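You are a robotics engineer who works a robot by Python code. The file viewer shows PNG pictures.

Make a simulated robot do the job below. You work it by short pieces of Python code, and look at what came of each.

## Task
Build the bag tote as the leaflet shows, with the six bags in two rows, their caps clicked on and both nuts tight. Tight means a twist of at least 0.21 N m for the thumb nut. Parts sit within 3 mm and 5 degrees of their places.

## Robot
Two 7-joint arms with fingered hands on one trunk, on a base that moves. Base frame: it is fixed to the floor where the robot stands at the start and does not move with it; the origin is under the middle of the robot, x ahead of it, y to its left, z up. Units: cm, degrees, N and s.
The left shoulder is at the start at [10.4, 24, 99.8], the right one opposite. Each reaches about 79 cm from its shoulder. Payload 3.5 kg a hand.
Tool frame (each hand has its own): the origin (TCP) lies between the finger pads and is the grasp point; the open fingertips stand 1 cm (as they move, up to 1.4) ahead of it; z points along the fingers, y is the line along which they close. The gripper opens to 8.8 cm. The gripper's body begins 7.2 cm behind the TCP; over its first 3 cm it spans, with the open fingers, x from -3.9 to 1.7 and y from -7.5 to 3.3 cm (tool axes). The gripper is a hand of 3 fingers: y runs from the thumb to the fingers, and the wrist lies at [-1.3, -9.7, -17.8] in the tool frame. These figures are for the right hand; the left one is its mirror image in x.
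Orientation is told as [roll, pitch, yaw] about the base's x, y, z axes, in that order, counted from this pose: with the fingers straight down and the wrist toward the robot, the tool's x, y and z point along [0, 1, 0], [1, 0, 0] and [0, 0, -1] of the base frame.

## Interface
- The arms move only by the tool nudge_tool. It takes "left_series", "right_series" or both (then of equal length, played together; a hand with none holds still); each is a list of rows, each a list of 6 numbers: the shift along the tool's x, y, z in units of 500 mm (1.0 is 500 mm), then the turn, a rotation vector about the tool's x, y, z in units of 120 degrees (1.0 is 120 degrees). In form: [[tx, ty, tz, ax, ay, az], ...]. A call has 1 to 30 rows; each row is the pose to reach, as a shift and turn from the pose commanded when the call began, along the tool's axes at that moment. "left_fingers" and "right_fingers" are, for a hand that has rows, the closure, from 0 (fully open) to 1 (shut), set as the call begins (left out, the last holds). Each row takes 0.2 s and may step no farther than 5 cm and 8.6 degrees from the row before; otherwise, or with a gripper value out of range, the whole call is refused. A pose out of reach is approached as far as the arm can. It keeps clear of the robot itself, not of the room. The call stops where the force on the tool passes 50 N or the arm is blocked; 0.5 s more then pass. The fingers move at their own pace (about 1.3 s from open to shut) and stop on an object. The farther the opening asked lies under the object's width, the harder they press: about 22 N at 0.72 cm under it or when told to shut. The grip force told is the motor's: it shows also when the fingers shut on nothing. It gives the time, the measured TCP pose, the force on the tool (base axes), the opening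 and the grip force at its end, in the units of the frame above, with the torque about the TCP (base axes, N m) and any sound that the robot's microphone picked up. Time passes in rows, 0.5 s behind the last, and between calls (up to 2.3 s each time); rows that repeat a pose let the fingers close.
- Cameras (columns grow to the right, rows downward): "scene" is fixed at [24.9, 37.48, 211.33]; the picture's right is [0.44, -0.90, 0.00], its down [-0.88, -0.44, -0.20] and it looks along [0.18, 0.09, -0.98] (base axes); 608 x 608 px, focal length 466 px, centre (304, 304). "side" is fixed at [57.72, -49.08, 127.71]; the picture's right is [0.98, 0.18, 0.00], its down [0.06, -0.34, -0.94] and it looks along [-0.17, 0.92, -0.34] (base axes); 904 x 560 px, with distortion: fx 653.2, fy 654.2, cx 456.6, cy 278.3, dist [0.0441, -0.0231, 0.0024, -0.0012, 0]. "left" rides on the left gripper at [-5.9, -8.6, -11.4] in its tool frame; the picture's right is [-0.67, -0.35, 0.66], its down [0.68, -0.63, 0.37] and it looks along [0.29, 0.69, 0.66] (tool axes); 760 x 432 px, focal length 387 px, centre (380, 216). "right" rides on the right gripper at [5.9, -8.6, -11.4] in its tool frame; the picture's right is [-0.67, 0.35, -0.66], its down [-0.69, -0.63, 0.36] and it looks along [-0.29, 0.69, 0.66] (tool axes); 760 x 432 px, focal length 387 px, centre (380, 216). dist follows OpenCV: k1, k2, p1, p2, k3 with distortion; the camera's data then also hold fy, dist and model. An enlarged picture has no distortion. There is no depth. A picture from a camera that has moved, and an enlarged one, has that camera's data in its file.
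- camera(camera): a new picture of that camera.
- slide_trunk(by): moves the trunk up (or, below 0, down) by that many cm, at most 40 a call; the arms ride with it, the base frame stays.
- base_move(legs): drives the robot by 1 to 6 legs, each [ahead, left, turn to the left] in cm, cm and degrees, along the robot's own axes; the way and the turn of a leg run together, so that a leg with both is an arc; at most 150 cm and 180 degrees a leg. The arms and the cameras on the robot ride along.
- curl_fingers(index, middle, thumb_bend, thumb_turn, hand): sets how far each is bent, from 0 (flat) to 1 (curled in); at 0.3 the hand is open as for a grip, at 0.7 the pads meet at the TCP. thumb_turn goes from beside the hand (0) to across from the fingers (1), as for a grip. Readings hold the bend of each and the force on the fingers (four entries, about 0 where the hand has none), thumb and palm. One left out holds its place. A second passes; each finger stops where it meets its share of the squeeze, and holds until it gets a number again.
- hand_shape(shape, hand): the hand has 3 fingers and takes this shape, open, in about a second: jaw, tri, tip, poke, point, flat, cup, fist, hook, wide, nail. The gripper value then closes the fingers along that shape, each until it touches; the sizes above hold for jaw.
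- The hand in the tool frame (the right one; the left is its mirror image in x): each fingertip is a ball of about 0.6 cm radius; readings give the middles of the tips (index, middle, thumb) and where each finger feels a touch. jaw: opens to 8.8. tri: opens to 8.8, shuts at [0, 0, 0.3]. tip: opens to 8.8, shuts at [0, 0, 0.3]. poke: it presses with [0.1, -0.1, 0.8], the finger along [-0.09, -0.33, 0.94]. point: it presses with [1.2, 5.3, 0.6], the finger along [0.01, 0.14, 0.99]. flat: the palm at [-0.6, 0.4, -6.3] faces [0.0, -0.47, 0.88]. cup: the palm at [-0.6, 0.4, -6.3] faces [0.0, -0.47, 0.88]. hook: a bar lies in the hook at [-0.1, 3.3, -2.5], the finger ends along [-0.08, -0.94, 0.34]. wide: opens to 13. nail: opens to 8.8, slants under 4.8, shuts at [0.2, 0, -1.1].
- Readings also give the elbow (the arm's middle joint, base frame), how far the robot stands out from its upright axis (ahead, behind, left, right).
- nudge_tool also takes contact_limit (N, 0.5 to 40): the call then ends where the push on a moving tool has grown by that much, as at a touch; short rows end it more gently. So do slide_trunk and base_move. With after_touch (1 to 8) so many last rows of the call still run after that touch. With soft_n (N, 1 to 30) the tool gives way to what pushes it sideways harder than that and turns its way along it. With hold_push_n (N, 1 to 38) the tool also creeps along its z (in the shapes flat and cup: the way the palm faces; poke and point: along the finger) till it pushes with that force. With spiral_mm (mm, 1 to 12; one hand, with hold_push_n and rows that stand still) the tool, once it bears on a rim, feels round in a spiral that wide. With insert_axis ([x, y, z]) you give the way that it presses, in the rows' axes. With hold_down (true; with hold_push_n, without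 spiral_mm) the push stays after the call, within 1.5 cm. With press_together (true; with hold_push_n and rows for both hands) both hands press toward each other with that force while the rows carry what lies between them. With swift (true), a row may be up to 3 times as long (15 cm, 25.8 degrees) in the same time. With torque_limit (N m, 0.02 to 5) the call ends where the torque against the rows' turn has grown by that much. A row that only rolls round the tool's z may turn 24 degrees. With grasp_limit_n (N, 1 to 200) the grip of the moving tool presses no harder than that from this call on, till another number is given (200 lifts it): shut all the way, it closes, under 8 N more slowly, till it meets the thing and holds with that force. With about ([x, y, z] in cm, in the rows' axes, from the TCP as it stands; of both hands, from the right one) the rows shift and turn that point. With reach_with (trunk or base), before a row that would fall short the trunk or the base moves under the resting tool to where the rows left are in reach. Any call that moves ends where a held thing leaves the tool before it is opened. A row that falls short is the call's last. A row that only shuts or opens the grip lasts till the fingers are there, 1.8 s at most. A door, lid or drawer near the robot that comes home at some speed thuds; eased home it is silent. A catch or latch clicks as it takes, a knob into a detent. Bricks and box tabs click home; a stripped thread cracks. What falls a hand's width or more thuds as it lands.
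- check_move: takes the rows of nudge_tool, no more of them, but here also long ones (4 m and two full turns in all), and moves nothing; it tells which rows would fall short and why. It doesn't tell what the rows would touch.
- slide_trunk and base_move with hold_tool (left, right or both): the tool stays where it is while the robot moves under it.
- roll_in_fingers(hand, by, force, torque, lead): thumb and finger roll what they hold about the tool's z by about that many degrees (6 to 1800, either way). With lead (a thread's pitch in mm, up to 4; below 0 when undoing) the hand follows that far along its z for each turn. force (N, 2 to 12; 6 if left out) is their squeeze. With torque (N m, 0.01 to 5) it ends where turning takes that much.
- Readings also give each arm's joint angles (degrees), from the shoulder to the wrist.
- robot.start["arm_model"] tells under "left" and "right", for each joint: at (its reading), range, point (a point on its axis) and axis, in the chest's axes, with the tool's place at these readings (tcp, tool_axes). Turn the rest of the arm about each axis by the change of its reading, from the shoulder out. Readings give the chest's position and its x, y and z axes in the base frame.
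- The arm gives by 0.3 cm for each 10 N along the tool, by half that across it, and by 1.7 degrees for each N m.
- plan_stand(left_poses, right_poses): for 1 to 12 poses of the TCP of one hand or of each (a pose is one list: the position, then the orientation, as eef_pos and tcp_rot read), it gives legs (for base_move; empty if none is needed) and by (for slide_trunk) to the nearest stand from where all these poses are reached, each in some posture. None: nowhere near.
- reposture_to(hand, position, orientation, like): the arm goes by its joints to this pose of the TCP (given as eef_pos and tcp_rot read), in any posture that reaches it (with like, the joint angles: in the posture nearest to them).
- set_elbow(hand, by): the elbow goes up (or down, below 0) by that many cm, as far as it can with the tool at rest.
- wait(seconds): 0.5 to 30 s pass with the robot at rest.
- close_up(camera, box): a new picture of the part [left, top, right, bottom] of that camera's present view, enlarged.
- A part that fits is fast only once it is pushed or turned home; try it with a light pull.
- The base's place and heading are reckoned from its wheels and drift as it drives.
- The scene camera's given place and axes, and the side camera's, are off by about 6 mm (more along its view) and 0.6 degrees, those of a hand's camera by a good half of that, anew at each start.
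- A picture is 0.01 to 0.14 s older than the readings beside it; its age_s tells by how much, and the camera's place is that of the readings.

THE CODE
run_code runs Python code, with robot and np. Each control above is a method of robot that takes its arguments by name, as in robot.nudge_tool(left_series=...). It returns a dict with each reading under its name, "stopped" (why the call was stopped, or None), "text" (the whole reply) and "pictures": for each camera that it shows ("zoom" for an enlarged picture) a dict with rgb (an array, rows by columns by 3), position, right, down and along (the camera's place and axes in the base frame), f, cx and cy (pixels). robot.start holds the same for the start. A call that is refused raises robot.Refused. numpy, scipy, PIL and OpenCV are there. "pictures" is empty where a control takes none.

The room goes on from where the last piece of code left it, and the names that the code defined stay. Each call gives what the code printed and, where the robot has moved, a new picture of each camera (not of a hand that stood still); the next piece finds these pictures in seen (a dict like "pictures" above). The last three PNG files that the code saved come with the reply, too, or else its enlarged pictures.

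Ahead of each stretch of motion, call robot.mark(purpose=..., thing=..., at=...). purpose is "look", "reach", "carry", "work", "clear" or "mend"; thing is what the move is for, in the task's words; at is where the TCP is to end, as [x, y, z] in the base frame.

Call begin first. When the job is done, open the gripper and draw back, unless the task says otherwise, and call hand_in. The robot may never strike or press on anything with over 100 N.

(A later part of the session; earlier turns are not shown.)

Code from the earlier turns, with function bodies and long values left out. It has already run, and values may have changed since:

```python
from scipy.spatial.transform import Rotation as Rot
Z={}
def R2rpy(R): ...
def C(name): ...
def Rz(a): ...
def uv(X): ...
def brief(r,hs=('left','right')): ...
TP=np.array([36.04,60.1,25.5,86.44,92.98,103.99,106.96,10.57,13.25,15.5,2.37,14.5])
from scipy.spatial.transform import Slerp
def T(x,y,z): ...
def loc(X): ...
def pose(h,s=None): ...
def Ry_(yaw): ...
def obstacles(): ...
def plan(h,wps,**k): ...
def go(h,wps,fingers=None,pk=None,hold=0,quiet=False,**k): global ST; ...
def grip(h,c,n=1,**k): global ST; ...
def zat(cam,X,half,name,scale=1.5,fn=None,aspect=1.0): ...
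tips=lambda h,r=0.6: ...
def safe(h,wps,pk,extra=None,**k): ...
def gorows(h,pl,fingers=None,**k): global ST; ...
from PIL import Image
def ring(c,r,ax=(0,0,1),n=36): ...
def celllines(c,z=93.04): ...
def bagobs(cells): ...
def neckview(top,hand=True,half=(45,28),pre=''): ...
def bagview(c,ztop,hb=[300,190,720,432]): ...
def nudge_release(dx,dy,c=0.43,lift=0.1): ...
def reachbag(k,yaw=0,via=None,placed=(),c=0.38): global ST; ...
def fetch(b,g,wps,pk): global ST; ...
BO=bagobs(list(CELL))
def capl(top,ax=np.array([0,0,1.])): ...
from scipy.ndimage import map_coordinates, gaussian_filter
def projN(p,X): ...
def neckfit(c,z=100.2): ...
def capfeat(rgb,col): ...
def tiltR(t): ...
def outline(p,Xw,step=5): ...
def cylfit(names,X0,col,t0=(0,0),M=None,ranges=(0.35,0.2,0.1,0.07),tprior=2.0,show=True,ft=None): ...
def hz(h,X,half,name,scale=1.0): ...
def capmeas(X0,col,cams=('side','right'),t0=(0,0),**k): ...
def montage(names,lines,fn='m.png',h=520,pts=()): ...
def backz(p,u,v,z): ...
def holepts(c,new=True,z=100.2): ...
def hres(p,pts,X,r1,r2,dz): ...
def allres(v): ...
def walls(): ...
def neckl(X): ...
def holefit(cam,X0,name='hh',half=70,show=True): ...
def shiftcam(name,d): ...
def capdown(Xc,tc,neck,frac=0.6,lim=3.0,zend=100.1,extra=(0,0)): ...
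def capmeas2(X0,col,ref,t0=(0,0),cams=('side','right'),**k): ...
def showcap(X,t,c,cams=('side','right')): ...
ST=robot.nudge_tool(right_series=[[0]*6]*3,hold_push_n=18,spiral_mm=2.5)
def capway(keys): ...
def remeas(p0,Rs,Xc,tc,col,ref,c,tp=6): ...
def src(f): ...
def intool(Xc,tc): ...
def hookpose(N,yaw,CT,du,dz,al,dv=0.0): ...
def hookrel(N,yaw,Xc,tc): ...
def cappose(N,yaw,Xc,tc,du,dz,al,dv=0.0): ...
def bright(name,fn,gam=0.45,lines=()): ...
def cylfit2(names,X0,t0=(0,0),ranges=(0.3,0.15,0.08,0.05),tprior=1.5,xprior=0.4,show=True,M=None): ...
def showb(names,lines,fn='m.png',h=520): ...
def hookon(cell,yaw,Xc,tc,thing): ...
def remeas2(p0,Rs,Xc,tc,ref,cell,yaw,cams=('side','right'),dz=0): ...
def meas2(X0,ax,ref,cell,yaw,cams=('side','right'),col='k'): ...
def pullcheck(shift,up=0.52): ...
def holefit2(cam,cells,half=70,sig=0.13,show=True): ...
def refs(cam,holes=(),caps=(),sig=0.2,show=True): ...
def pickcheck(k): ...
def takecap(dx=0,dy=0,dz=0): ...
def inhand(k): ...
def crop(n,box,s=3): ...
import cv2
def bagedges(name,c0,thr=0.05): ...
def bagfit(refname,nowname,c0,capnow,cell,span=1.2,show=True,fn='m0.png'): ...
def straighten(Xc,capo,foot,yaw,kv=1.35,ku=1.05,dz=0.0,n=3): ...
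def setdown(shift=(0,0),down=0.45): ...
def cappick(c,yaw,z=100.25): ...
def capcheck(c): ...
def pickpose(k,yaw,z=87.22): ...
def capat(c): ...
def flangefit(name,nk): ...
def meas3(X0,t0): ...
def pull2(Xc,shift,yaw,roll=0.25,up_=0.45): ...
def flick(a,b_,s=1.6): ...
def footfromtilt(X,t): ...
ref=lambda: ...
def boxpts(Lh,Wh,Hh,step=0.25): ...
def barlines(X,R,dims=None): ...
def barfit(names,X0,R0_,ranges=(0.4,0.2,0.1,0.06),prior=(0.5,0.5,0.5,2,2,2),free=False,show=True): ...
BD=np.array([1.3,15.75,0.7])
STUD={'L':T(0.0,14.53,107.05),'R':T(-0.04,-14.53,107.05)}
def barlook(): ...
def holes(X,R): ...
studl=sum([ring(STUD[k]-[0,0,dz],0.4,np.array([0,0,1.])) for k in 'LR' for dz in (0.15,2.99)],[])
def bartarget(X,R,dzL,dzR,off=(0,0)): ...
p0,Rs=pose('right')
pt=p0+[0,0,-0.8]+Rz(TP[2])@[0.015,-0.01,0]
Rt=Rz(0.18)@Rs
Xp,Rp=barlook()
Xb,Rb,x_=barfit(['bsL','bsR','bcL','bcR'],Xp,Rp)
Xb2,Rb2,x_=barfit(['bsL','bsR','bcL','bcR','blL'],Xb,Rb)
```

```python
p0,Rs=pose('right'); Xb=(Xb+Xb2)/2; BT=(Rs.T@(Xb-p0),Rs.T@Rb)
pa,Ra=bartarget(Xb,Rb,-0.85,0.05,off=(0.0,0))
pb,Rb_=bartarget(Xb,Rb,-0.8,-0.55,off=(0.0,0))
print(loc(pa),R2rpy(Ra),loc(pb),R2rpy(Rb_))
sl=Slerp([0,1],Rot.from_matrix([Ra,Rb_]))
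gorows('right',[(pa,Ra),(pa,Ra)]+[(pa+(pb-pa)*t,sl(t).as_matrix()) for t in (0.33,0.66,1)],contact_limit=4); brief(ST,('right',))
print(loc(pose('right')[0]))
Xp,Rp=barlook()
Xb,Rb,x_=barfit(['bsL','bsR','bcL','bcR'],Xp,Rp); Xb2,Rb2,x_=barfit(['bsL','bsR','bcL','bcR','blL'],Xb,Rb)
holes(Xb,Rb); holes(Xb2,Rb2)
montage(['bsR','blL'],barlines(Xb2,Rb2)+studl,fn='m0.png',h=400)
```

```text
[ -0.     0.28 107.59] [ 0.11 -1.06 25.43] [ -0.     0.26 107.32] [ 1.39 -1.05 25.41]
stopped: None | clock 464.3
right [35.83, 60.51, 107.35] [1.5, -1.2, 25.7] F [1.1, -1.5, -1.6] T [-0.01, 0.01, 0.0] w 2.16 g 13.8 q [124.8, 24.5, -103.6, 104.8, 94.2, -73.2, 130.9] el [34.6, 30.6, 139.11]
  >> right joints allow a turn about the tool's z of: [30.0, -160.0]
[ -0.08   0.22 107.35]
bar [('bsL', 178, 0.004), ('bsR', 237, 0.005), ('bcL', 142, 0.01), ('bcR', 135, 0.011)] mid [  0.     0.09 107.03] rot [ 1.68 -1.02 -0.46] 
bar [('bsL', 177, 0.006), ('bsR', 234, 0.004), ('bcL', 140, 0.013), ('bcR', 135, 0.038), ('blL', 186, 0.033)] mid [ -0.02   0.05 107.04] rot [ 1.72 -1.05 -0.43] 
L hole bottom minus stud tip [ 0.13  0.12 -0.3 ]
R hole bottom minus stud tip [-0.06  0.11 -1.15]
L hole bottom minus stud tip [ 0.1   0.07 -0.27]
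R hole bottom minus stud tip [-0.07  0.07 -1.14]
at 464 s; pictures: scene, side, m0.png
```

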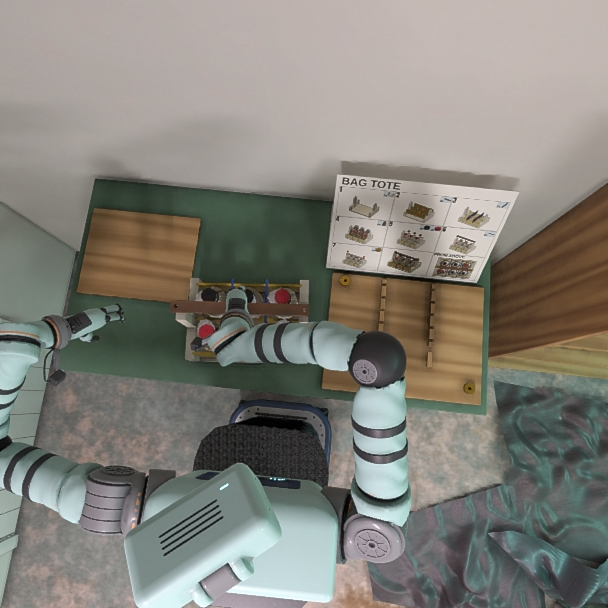

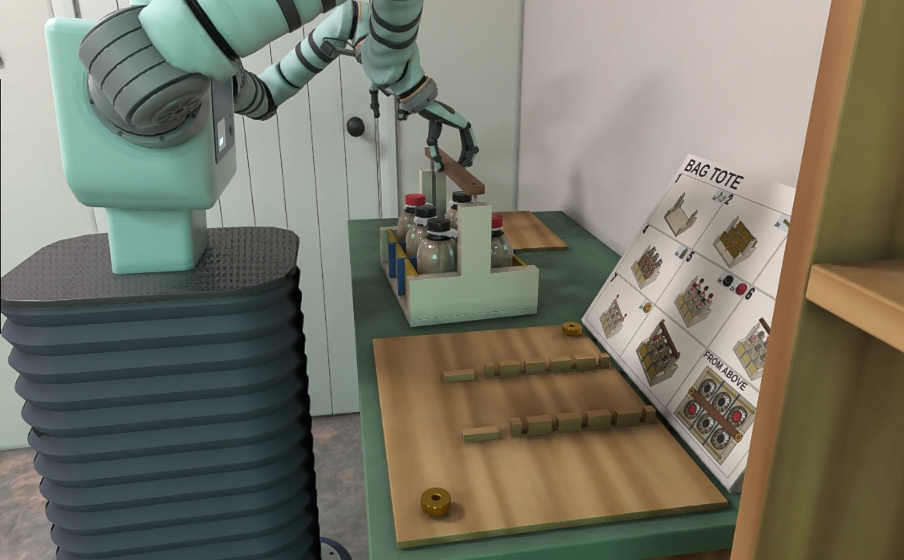

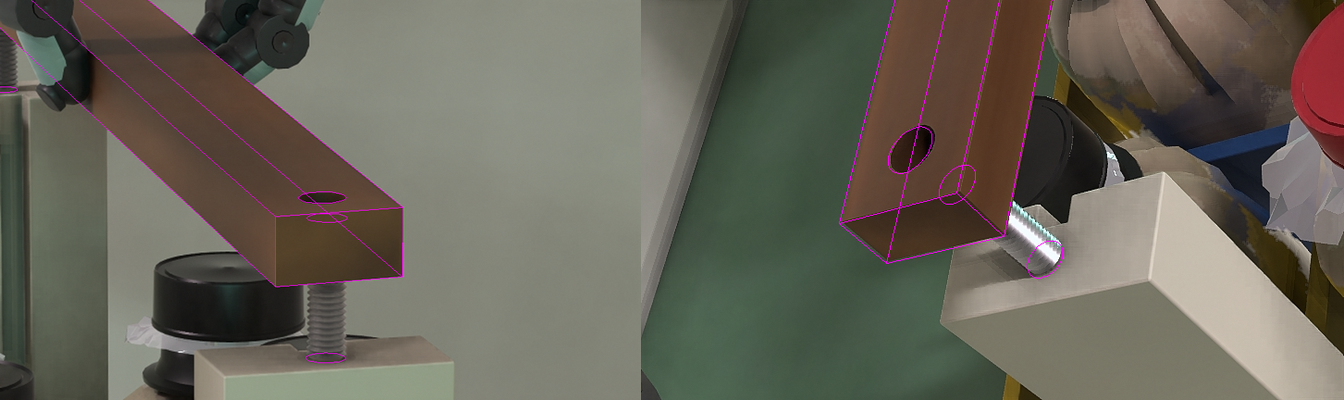

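```python
p0,Rs=pose('right'); Xb=(Xb+Xb2)/2; BT=(Rs.T@(Xb-p0),Rs.T@Rb)
pa,Ra=bartarget(Xb,Rb,-1.15,-1.3)
print(loc(pa),R2rpy(Ra))
Ra=Slerp([0,1],Rot.from_matrix([Rs,Ra]))(0.8).as_matrix()
rows=[((p0+pa)/2,Slerp([0,1],Rot.from_matrix([Rs,Ra]))(0.5).as_matrix()),(pa,Ra)]+[(pa-[0,0,d],Ra) for d in (0.4,0.8,1.15,1.45,1.65,1.8,1.95)]
gorows('right',rows,contact_limit=5); brief(ST,('right',))
print(loc(pose('right')[0]))
Xp,Rp=barlook()
Xb,Rb,x_=barfit(['bsL','bsR','bcL','bcR'],Xp,Rp); Xb2,Rb2,x_=barfit(['bsL','bsR','bcL','bcR','blL'],Xb,Rb)
holes(Xb,Rb); holes(Xb2,Rb2)
montage(['bsR','blL'],barlines(Xb2,Rb2)+studl,fn='m0.png',h=400)
```

```text
[ -0.09   0.15 106.84] [ 0.11 -0.18 26.1 ]
stopped: stopped in row 9 (right hand): the force on the tool changed by as much as was asked; the commanded pose now lies on the row's line, as far along as the tool got | clock 467.0
right [35.68, 60.69, 104.97] [0.6, -0.5, 26.2] F [0.4, 0.3, 0.3] T [0.01, -0.03, -0.07] w 2.14 g 14.7 q [122.7, 22.6, -104.8, 104.0, 92.2, -72.9, 131.7] el [34.98, 31.24, 137.89]
  >> right joints allow a turn about the tool's z of: [30.0, -160.0] | stopped in row 9 (right hand): the force on the tool changed by as much as was asked; the commanded pose now lies on the row's line, as far along as the tool got
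[ -0.14   0.44 104.97]
bar [('bsL', 182, 0.003), ('bsR', 206, 0.003), ('bcL', 129, 0.013), ('bcR', 130, 0.011)] mid [ -0.04   0.12 104.78] rot [-0.03  0.15  0.08] 
bar [('bsL', 182, 0.004), ('bsR', 204, 0.005), ('bcL', 128, 0.013), ('bcR', 131, 0.032), ('blL', 167, 0.023)] mid [ -0.06   0.07 104.79] rot [0.01 0.03 0.12] 
L hole bottom minus stud tip [-0.06  0.13 -2.98]
R hole bottom minus stud tip [ 0.02  0.11 -2.97]
L hole bottom minus stud tip [-0.09  0.08 -2.96]
R hole bottom minus stud tip [ 0.01  0.06 -2.96]
at 467 s; pictures: scene, right, side, m0.png
```

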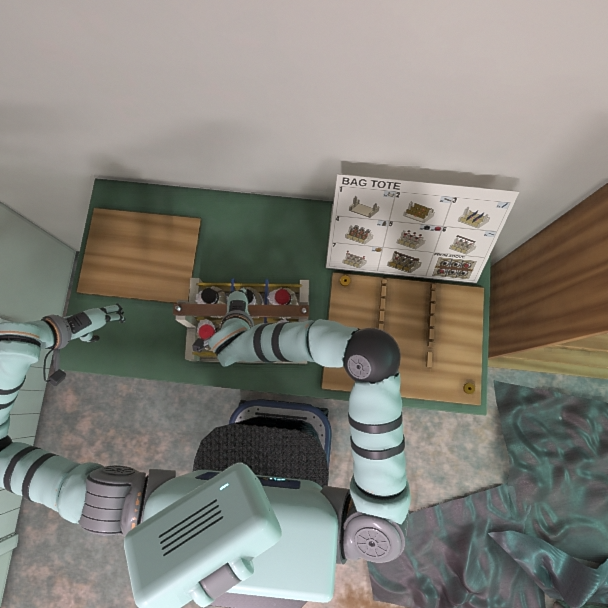

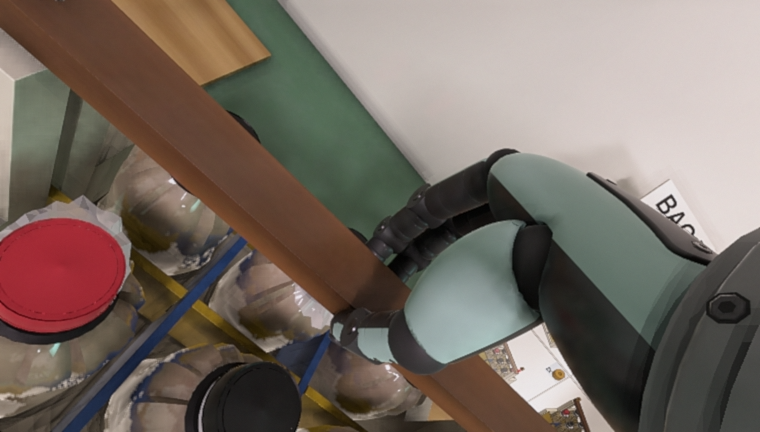

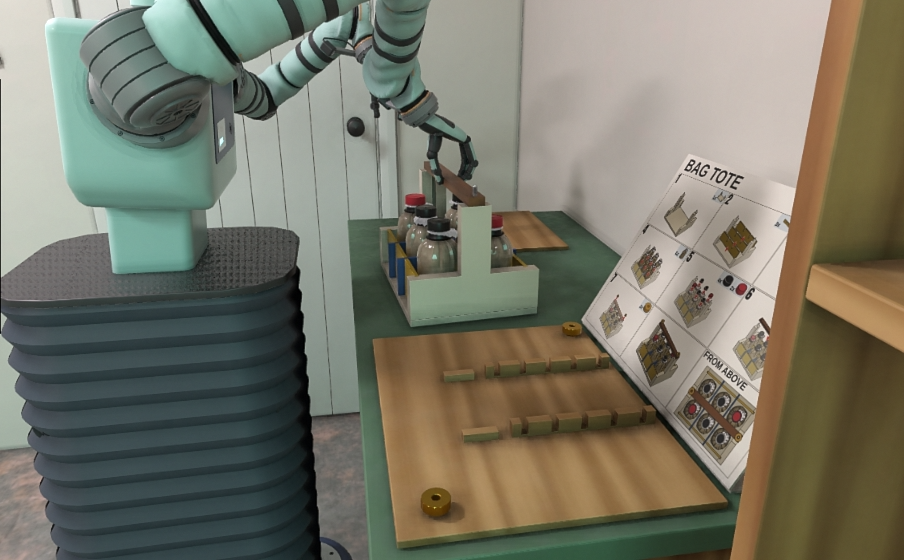

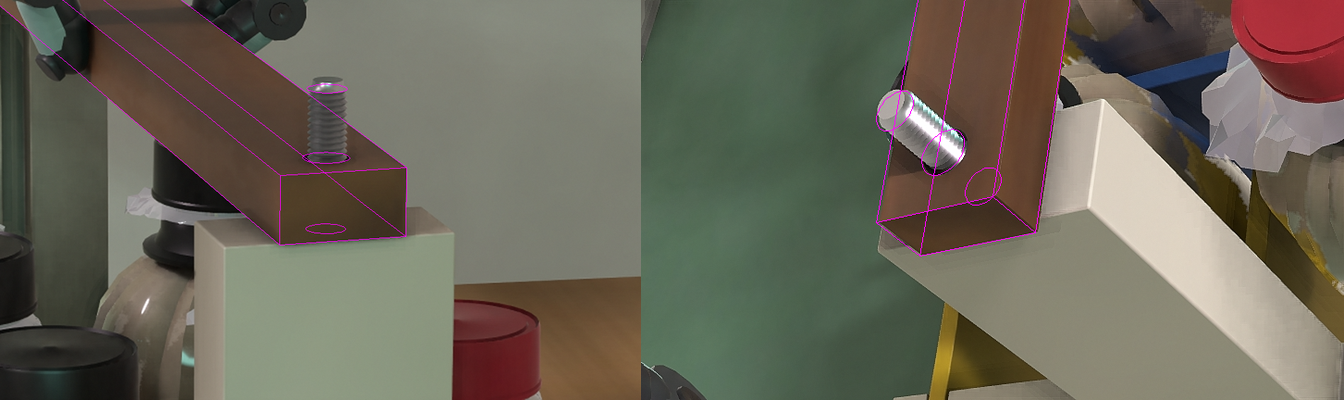

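```python
NUT={'L':T(12.15,-25.56,87.33),'R':T(-16.57,-58.13,87.33)}
hz('side',NUT['L']-[0,0,.6],18,'nsL'); hz('side',NUT['R']-[0,0,.6],26,'nsR'); hz('scene',NUT['L'],10,'ncL'); hz('scene',NUT['R'],10,'ncR'); hz('side',STUD['R']-[0,0,.8],14,'stR')
montage(['nsL','nsR','stR'],[],fn='m0.png',h=420)
montage(['ncL','ncR'],[],fn='m1.png',h=420)
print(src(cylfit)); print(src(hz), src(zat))
```

```text
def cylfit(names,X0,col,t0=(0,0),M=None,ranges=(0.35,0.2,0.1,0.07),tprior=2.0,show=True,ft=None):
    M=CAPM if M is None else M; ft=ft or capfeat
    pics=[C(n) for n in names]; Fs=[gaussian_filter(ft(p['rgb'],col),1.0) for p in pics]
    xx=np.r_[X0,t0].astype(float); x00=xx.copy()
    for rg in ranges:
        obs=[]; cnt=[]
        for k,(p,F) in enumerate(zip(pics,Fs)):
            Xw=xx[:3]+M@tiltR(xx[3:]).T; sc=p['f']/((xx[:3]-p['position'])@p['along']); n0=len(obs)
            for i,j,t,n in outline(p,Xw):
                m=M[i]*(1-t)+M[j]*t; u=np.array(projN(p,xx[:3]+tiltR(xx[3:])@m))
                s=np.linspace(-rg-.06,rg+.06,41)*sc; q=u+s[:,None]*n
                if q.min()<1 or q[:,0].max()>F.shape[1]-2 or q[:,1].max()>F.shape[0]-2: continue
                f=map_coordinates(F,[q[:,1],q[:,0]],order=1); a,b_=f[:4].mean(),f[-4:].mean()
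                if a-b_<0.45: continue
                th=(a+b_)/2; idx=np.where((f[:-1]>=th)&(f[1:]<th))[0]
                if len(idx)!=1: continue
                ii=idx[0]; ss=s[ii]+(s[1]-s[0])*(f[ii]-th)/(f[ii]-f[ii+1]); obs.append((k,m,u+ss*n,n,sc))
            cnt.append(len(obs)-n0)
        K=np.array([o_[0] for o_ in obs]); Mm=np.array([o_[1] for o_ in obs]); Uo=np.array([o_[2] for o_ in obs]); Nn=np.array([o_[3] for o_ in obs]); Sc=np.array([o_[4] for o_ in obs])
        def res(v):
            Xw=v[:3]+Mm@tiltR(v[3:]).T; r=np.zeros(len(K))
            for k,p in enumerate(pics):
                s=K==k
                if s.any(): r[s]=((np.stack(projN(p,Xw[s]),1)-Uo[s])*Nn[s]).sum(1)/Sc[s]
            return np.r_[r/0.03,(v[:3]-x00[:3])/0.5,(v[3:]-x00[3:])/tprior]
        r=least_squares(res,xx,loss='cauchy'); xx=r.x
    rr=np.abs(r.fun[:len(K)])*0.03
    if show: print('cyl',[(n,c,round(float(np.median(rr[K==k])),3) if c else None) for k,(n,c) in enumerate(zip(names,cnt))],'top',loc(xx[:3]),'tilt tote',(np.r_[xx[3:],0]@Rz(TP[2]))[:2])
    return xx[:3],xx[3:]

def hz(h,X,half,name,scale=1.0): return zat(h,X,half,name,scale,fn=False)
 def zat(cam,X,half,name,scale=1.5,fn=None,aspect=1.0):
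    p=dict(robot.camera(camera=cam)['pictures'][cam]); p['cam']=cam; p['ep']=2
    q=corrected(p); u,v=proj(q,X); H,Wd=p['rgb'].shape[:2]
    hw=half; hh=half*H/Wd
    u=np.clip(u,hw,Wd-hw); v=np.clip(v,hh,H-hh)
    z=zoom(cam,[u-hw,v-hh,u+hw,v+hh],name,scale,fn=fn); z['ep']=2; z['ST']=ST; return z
at 467 s; pictures: m1.png
```

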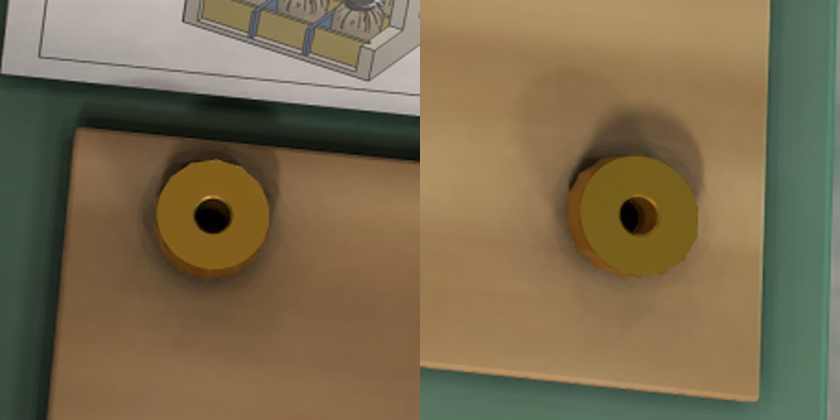

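```python
montage(['nsL','nsR'],[],fn='m0.png',h=420)
montage(['stR'],[],fn='m1.png',h=560)
p=C('stR'); zz=np.linspace(105.55,106.85,260); Xs=np.array([STUD['R']+Rz(TP[2])@[0.0,-0.4,0]+[0,0,z-107.05] for z in zz]); u,v=projN(p,Xs)
g=p['rgb'].astype(float).mean(2); f=sum(map_coordinates(g,[v,u+d],order=1) for d in range(-12,13,3)); f=f-gaussian_filter(f,20)
ps=np.linspace(0.07,0.3,300); A=[abs((f*np.exp(2j*np.pi*zz/q)).sum()) for q in ps]; print('pitch',ps[np.argmax(A)])
```

```text
pitch 0.12615384615384614
at 467 s; pictures: m0.png, m1.png
```

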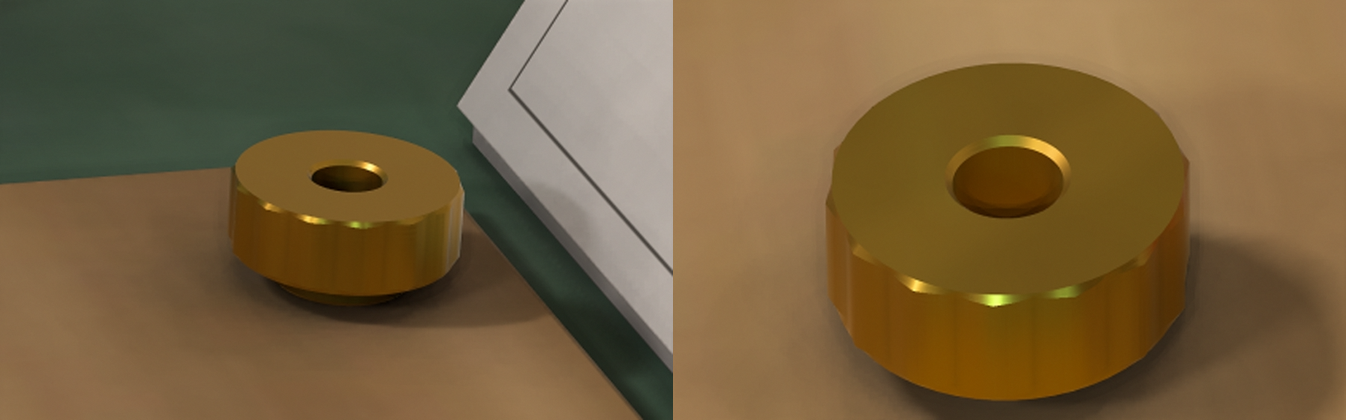

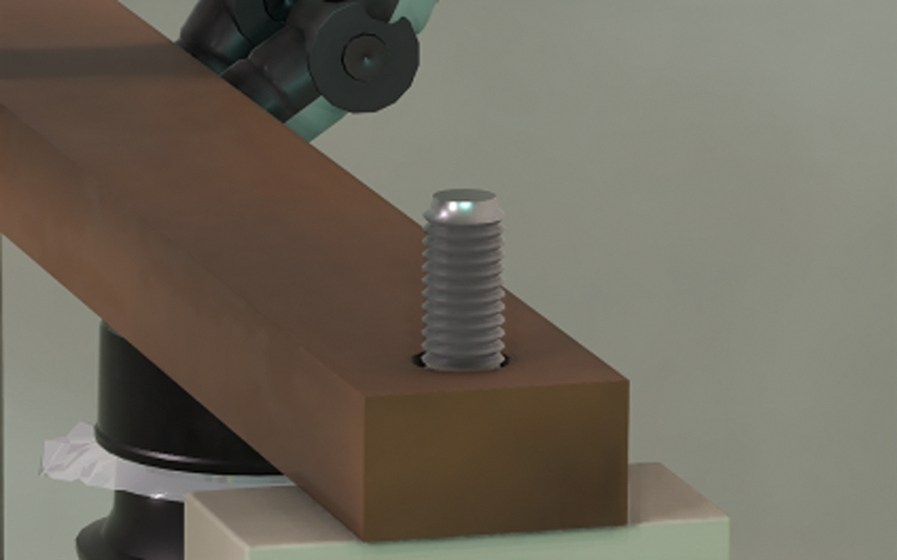

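```python
def nutfeat(rgb,col=None):
    f=rgb.astype(float)+4; return np.clip((np.log((f[...,0]+f[...,1])/2/f[...,2])-0.65)/0.6,0,1)
def nutM(R,h,ch=0.04):
    aa=np.linspace(0,2*np.pi,48,endpoint=False); E=np.c_[np.cos(aa),np.sin(aa),0*aa]
    return np.r_[E*(R-ch),E*R-[0,0,ch],E*R-[0,0,h]]
ims=[nutfeat(Z[n]['rgb']) for n in ('nsL','nsR','ncL','ncR')]
Image.fromarray((np.hstack([cv2.resize(i,(int(i.shape[1]*260/i.shape[0]),260)) for i in ims])*255).astype(np.uint8)).save('m0.png')
for R_ in (1.35,1.4,1.45):
  for h_ in (0.95,1.05):
    print(R_,h_); 
    for k in 'LR': cylfit(['ns'+k,'nc'+k],NUT[k],None,M=nutM(R_,h_),ft=nutfeat,tprior=0.05)
```

```text
1.35 0.95
cyl [('nsL', 75, 0.021), ('ncL', 82, 0.059)] top [ 12.06 -25.56  87.33] tilt tote [ 0.02 -0.  ]
cyl [('nsR', 247, 0.018), ('ncR', 102, 0.026)] top [-16.57 -58.24  87.33] tilt tote [ 5.62 -2.75]
1.35 1.05
cyl [('nsL', 103, 0.047), ('ncL', 86, 0.045)] top [ 12.09 -25.57  87.34] tilt tote [0.02 0.01]
cyl [('nsR', 271, 0.018), ('ncR', 103, 0.032)] top [-16.57 -58.19  87.36] tilt tote [ 2.37 -1.16]
1.4 0.95
cyl [('nsL', 99, 0.021), ('ncL', 99, 0.016)] top [ 12.11 -25.58  87.29] tilt tote [ 2.5  -1.23]
cyl [('nsR', 278, 0.006), ('ncR', 104, 0.012)] top [-16.58 -58.17  87.3 ] tilt tote [ 2.36 -1.14]
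1.4 1.05
cyl [('nsL', 98, 0.026), ('ncL', 102, 0.017)] top [ 12.12 -25.56  87.33] tilt tote [-0. -0.]
cyl [('nsR', 284, 0.003), ('ncR', 104, 0.016)] top [-16.57 -58.13  87.35] tilt tote [-0.75  0.37]
1.45 0.95
cyl [('nsL', 86, 0.01), ('ncL', 99, 0.049)] top [ 12.13 -25.59  87.3 ] tilt tote [ 0.01 -0.01]
cyl [('nsR', 287, 0.013), ('ncR', 93, 0.045)] top [-16.56 -58.11  87.27] tilt tote [-0.04  0.01]
1.45 1.05
cyl [('nsL', 96, 0.035), ('ncL', 91, 0.049)] top [ 12.16 -25.53  87.27] tilt tote [ 0.01 -0.01]
cyl [('nsR', 259, 0.024), ('ncR', 76, 0.024)] top [-16.55 -58.06  87.32] tilt tote [-3.69  1.81]
at 467 s; pictures: m0.png
```

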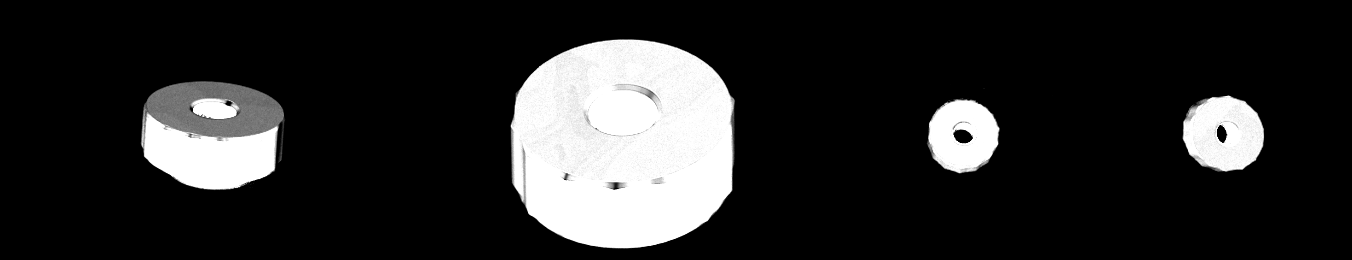

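```python
def nutfeat(rgb,col=None):
    f=rgb.astype(float)+4; return np.clip((np.log((f[...,0]+f[...,1])/2/f[...,2])-0.62)/0.35,0,1)
NM=nutM(1.4,1.03)
for k in 'LR': NUT[k],_=cylfit(['ns'+k,'nc'+k],NUT[k],None,M=NM,ft=nutfeat,tprior=0.01)
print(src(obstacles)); print({k:len(v) for k,v in BO.items()})
BO2=dict(BO)
BO2['bar']=np.array([T(a,b_,c) for a in (-1.3,0,1.3) for b_ in np.linspace(-15.75,15.75,45) for c in (104.06,105.46)])
BO2['studs']=np.array([STUD[k]+Rz(TP[2])@[a,b_,-c] for k in 'LR' for a,b_ in ((.4,0),(-.4,0),(0,.4),(0,-.4)) for c in (0,.8)])
BO2['rack']=np.array([T(a,b_,88) for a in np.linspace(-11,13,25) for b_ in (-31,-32.5,-45.5,-47)])
p0,Rs=pose('right')
for yw in (70,80,90,100):
    ph=NUT['L']+[0,0,5.5]
    wps=[(p0+[0,0,4.6],Rs),(T(8,-14,110),Ry_(26+(yw-26)*.45)),(T(11.5,-25,103),Ry_(yw-4)),(ph,Ry_(yw)),(NUT['L']-[0,0,.1],Ry_(yw))]
    pk=dict(blend=[2.5,5,4,1],vmax=3.6,vend=0.4,vstart=0.4,acc=0.9)
    print(yw); safe('right',wps,pk,extra=BO2,open_=4.2)
```

```text
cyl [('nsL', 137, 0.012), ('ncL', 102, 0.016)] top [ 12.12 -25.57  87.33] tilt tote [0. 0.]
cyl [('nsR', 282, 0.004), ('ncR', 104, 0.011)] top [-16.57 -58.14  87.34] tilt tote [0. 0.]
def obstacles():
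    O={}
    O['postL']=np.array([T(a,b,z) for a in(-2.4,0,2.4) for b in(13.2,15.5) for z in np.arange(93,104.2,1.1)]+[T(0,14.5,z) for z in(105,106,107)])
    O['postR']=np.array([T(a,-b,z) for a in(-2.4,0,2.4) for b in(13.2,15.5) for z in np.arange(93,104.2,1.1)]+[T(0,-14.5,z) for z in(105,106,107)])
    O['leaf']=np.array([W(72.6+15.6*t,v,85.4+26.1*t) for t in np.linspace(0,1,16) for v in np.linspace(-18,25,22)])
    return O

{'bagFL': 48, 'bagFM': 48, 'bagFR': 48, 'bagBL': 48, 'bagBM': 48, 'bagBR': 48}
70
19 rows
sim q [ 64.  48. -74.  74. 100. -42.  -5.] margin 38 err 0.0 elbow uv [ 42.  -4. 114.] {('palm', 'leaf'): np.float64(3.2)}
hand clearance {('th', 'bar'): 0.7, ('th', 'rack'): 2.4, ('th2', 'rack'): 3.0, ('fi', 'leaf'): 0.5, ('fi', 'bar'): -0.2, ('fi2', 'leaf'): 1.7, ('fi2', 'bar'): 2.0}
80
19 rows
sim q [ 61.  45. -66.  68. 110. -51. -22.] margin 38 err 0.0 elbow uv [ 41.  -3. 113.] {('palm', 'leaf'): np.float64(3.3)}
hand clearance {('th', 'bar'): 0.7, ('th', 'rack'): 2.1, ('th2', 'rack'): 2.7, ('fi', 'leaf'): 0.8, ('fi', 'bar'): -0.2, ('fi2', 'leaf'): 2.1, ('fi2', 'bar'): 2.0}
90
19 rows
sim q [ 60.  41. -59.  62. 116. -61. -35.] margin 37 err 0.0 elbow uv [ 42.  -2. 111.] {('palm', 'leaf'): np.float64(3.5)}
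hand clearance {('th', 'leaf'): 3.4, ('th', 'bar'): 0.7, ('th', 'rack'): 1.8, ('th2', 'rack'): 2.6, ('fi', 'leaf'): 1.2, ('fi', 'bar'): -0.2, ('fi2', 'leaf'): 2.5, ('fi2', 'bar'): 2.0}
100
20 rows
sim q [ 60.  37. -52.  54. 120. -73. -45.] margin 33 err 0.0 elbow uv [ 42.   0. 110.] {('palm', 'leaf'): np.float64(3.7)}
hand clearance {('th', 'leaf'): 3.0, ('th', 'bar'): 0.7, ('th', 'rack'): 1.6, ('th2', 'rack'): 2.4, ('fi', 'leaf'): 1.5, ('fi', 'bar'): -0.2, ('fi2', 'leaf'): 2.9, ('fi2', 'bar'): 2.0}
at 467 s; pictures: none, as the robot has not moved
```

```python
p0,Rs=pose('right'); yw=85
robot.mark(purpose='clear',thing='brown bar',at=[float(v) for v in (p0+[0,0,4.6]).round(1)])
grip('right',0.5,grasp_limit_n=14)
p0,Rs=pose('right')
ph=T(11.2,-25.8,97)
wps=[(p0+[0,0,4.8],Rs),(T(7.5,-14,110.3),Ry_(52)),(T(10.8,-25,104),Ry_(yw-4)),(ph,Ry_(yw))]
pk=dict(blend=[2.5,5,4],vmax=3.6,vend=0.5,vstart=0.4,acc=0.9)
safe('right',wps,pk,extra=BO2,open_=4.4)
robot.mark(purpose='reach',thing='thumb nut',at=[float(v) for v in NUT['L'].round(1)])
go('right',wps,pk=pk)
ST=robot.hand_shape(shape='tip',hand='right'); brief(ST,('right',)); print(ST['right_fingertips']); print(loc(pose('right')[0]))
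```

```text
stopped: None | clock 468.3
right [35.76, 60.58, 104.78] [0.6, -0.5, 26.3] F [0.4, 0.4, -0.3] T [0.0, -0.01, 0.04] w 4.22 g 0.1 q [122.7, 22.5, -104.8, 104.2, 92.1, -72.9, 131.9] el [34.67, 31.22, 137.96]
  >> right joints allow a turn about the tool's z of: [30.0, -160.0]
tips [[0.55, 2.73, 0.33], [-1.05, 2.72, 0.33], [0.02, -2.93, 0.29]] ff [0.1, 0.1, 0.1, 0.0, 0.0, 0.0]
16 rows
sim q [ 70.  54. -67.  78. 119. -59. -18.] margin 37 err 0.0 elbow uv [ 42.  -6. 118.] {}
hand clearance {('th', 'bar'): 0.8, ('fi', 'bar'): -0.1, ('fi2', 'bar'): 1.9}
stopped: None | clock 471.9
right [57.43, 41.9, 97.09] [0.2, 0.4, 84.9] F [-0.8, -0.5, 0.5] T [0.01, -0.01, -0.01] w 4.23 g 0.1 q [78.2, 57.0, -80.6, 79.9, 126.4, -51.3, -22.2] el [41.43, 9.4, 122.19]
  >> right joints allow a turn about the tool's z of: [20.0, -60.0]
stopped: None | clock 472.8
right [57.43, 41.89, 97.13] [0.2, 0.3, 84.8] F [0.2, -0.1, 0.3] T [0.01, -0.01, -0.04] w 7.75 g 0.1 q [78.2, 57.1, -80.6, 80.0, 126.3, -51.3, -22.1] el [41.43, 9.4, 122.19]
[[-0.07, 4.82, 0.31], [-0.78, -0.31, -3.7], [0.05, -5.03, 0.08]]
[ 11.12 -26.01  97.13]
at 473 s; pictures: scene, right, side
```

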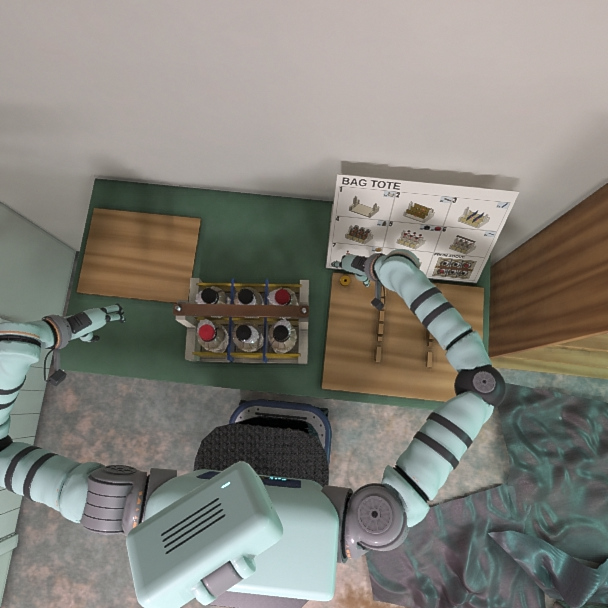

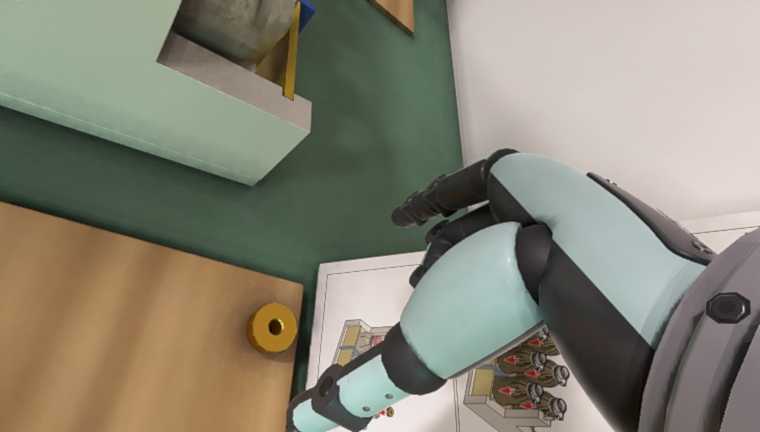

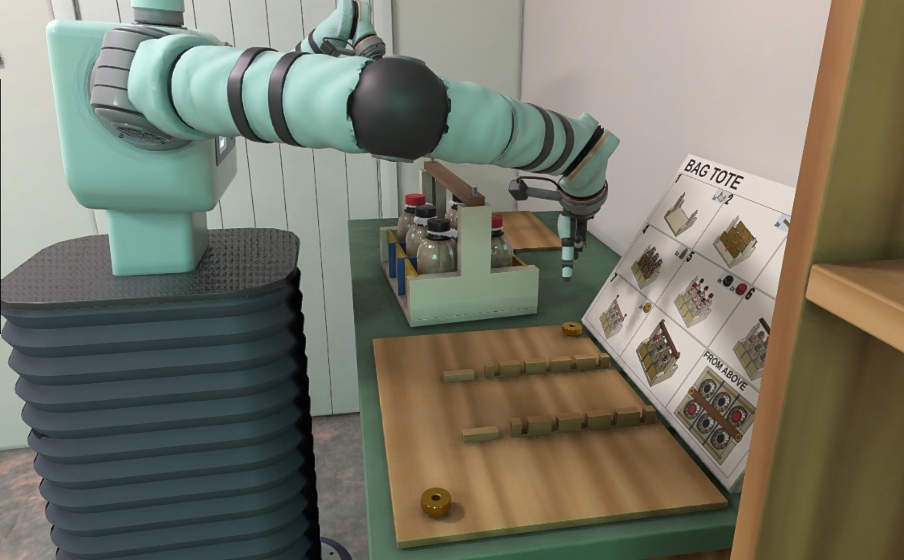

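```python
pg=NUT['L']+[0,0,0.25]
wps=[(pg+[0,0,3.0],Ry_(85)),(pg,Ry_(85))]
pk=dict(blend=[1.5],vmax=2.0,vend=0.25,vstart=0.4,acc=0.5)
pl,rows=plan('right',wps,**pk); print([loc(p)[2] for p,R in pl])
go('right',wps,fingers=0.52,pk=pk)
print(ST['right_fingertips'])
def nutlook(X,names=('side','right'),cal=None):
    out=[]
    for cam in names:
        hz(cam,X-[0,0,.5],{'side':24,'right':110,'left':70,'scene':12}[cam],'n'+cam); out.append('n'+cam)
    return out
def nutlines(X,t=(0,0)):
    ax=tiltR(t)[:,2]; return ring(X,1.4,ax)+ring(X-1.03*ax,1.4,ax)+ring(X,0.42,ax)
p0,Rs=pose('right'); print('nut top in tool',(Rs.T@(NUT['L']-p0)).round(2))
ns=nutlook(NUT['L'])
Xn,t=cylfit(['nright'],NUT['L'],None,M=NM,ft=nutfeat,tprior=0.01); print('hand cam: in tool',(Rs.T@(Xn-p0)).round(2))
montage(ns,nutlines(NUT['L']),fn='m0.png',h=400,pts=list(tips('right')))
```

```text
[np.float64(96.52332412281031), np.float64(95.46154879982979), np.float64(93.94452798218772), np.float64(92.2172972622319), np.float64(90.74739438891217), np.float64(89.5439603861443), np.float64(88.61201563967093), np.float64(87.9565203217674), np.float64(87.57781610935348)]
stopped: None | clock 477.3
right [58.11, 42.85, 87.72] [-0.1, 0.1, 84.8] F [0.0, -0.4, 0.4] T [0.0, -0.01, 0.03] w 4.16 g 0.1 q [69.1, 47.2, -79.4, 67.7, 123.9, -45.8, -32.9] el [41.28, 12.27, 115.68]
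  >> right joints allow a turn about the tool's z of: [10.0, -40.0]
[[0.05, 2.73, 0.29], [-0.73, -0.3, -3.99], [-0.01, -2.79, 0.31]]
nut top in tool [-0.04 -0.12  0.39]
cyl [('nright', 118, 0.009)] top [ 11.82 -25.63  87.55] tilt tote [0. 0.]
hand cam: in tool [ 0.19 -0.32  0.17]
at 477 s; pictures: scene, right, side, m0.png
```

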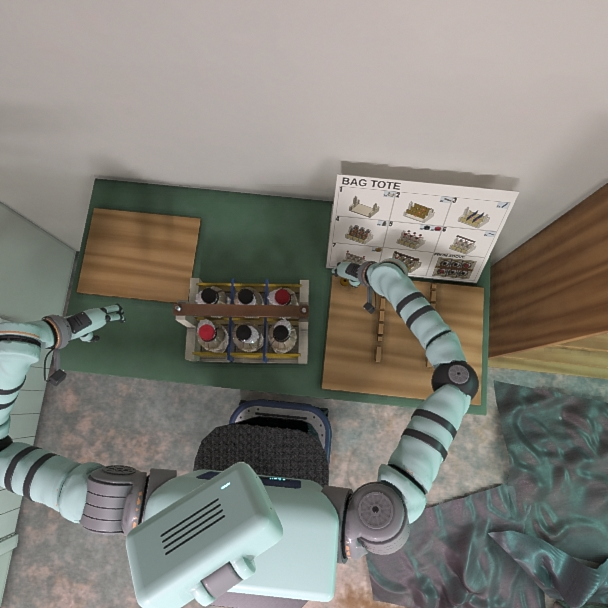

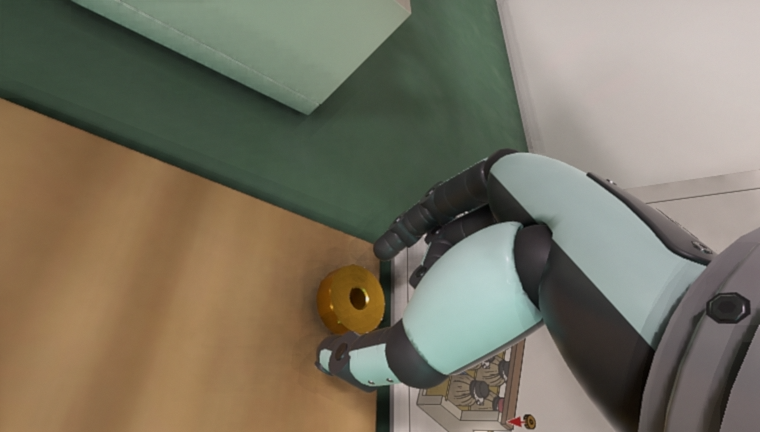

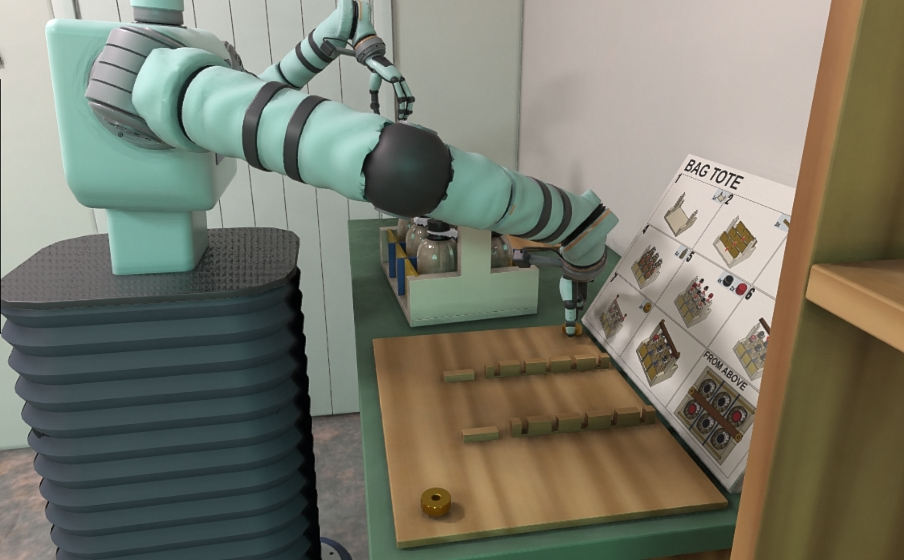

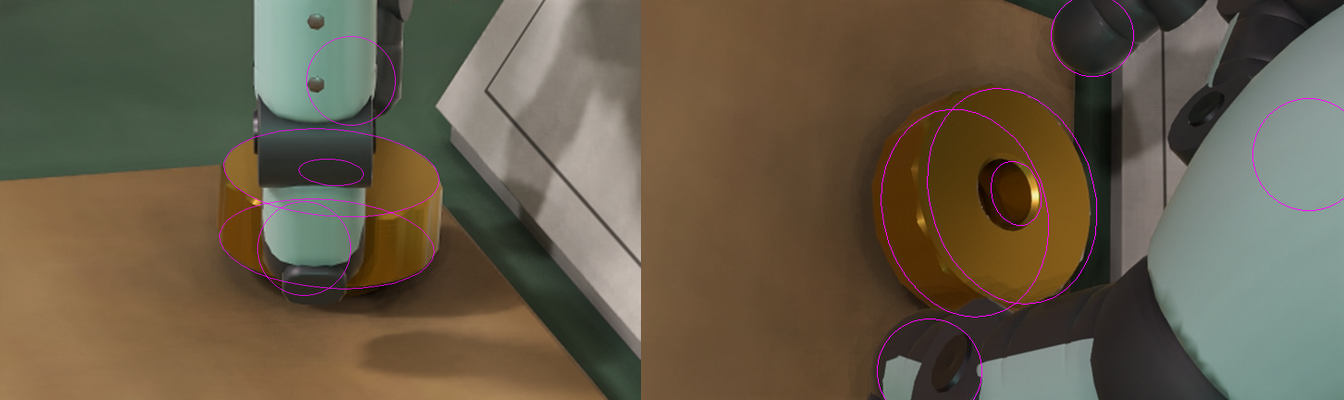

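```python
p0,Rs=pose('right')
d=Rs@np.array([0.06,-0.08,0.53])
gorows('right',[(p0+d*t,Rs) for t in (0.5,1)],fingers=0.6,contact_limit=4); brief(ST,('right',)); print(ST['right_fingertips'])
p0,Rs=pose('right'); print('nut top in tool',(Rs.T@(NUT['L']-p0)).round(2))
ns=nutlook(NUT['L'])
Xn,t=cylfit(['nright'],NUT['L'],None,M=NM,ft=nutfeat,tprior=0.01); print('hand cam: in tool',(Rs.T@(Xn-p0)).round(2))
montage(ns,nutlines(NUT['L']),fn='m0.png',h=400,pts=list(tips('right')))
```

```text
stopped: None | clock 478.2
right [58.15, 42.73, 87.35] [-0.2, 0.1, 84.8] F [-0.5, -0.5, -0.1] T [0.01, 0.02, -0.03] w 3.54 g 0.0 q [68.5, 46.8, -79.2, 67.1, 123.8, -45.5, -33.6] el [41.0, 12.24, 115.46]
  >> right joints allow a turn about the tool's z of: [10.0, -40.0]
[[-0.01, 2.44, 0.26], [-0.76, -0.31, -3.89], [-0.05, -2.41, 0.32]]
nut top in tool [ 0.01 -0.    0.02]
cyl [('nright', 105, 0.013)] top [ 12.05 -25.5   87.54] tilt tote [ 0. -0.]
hand cam: in tool [ 0.11  0.01 -0.19]
at 478 s; pictures: scene, right, side, m0.png
```

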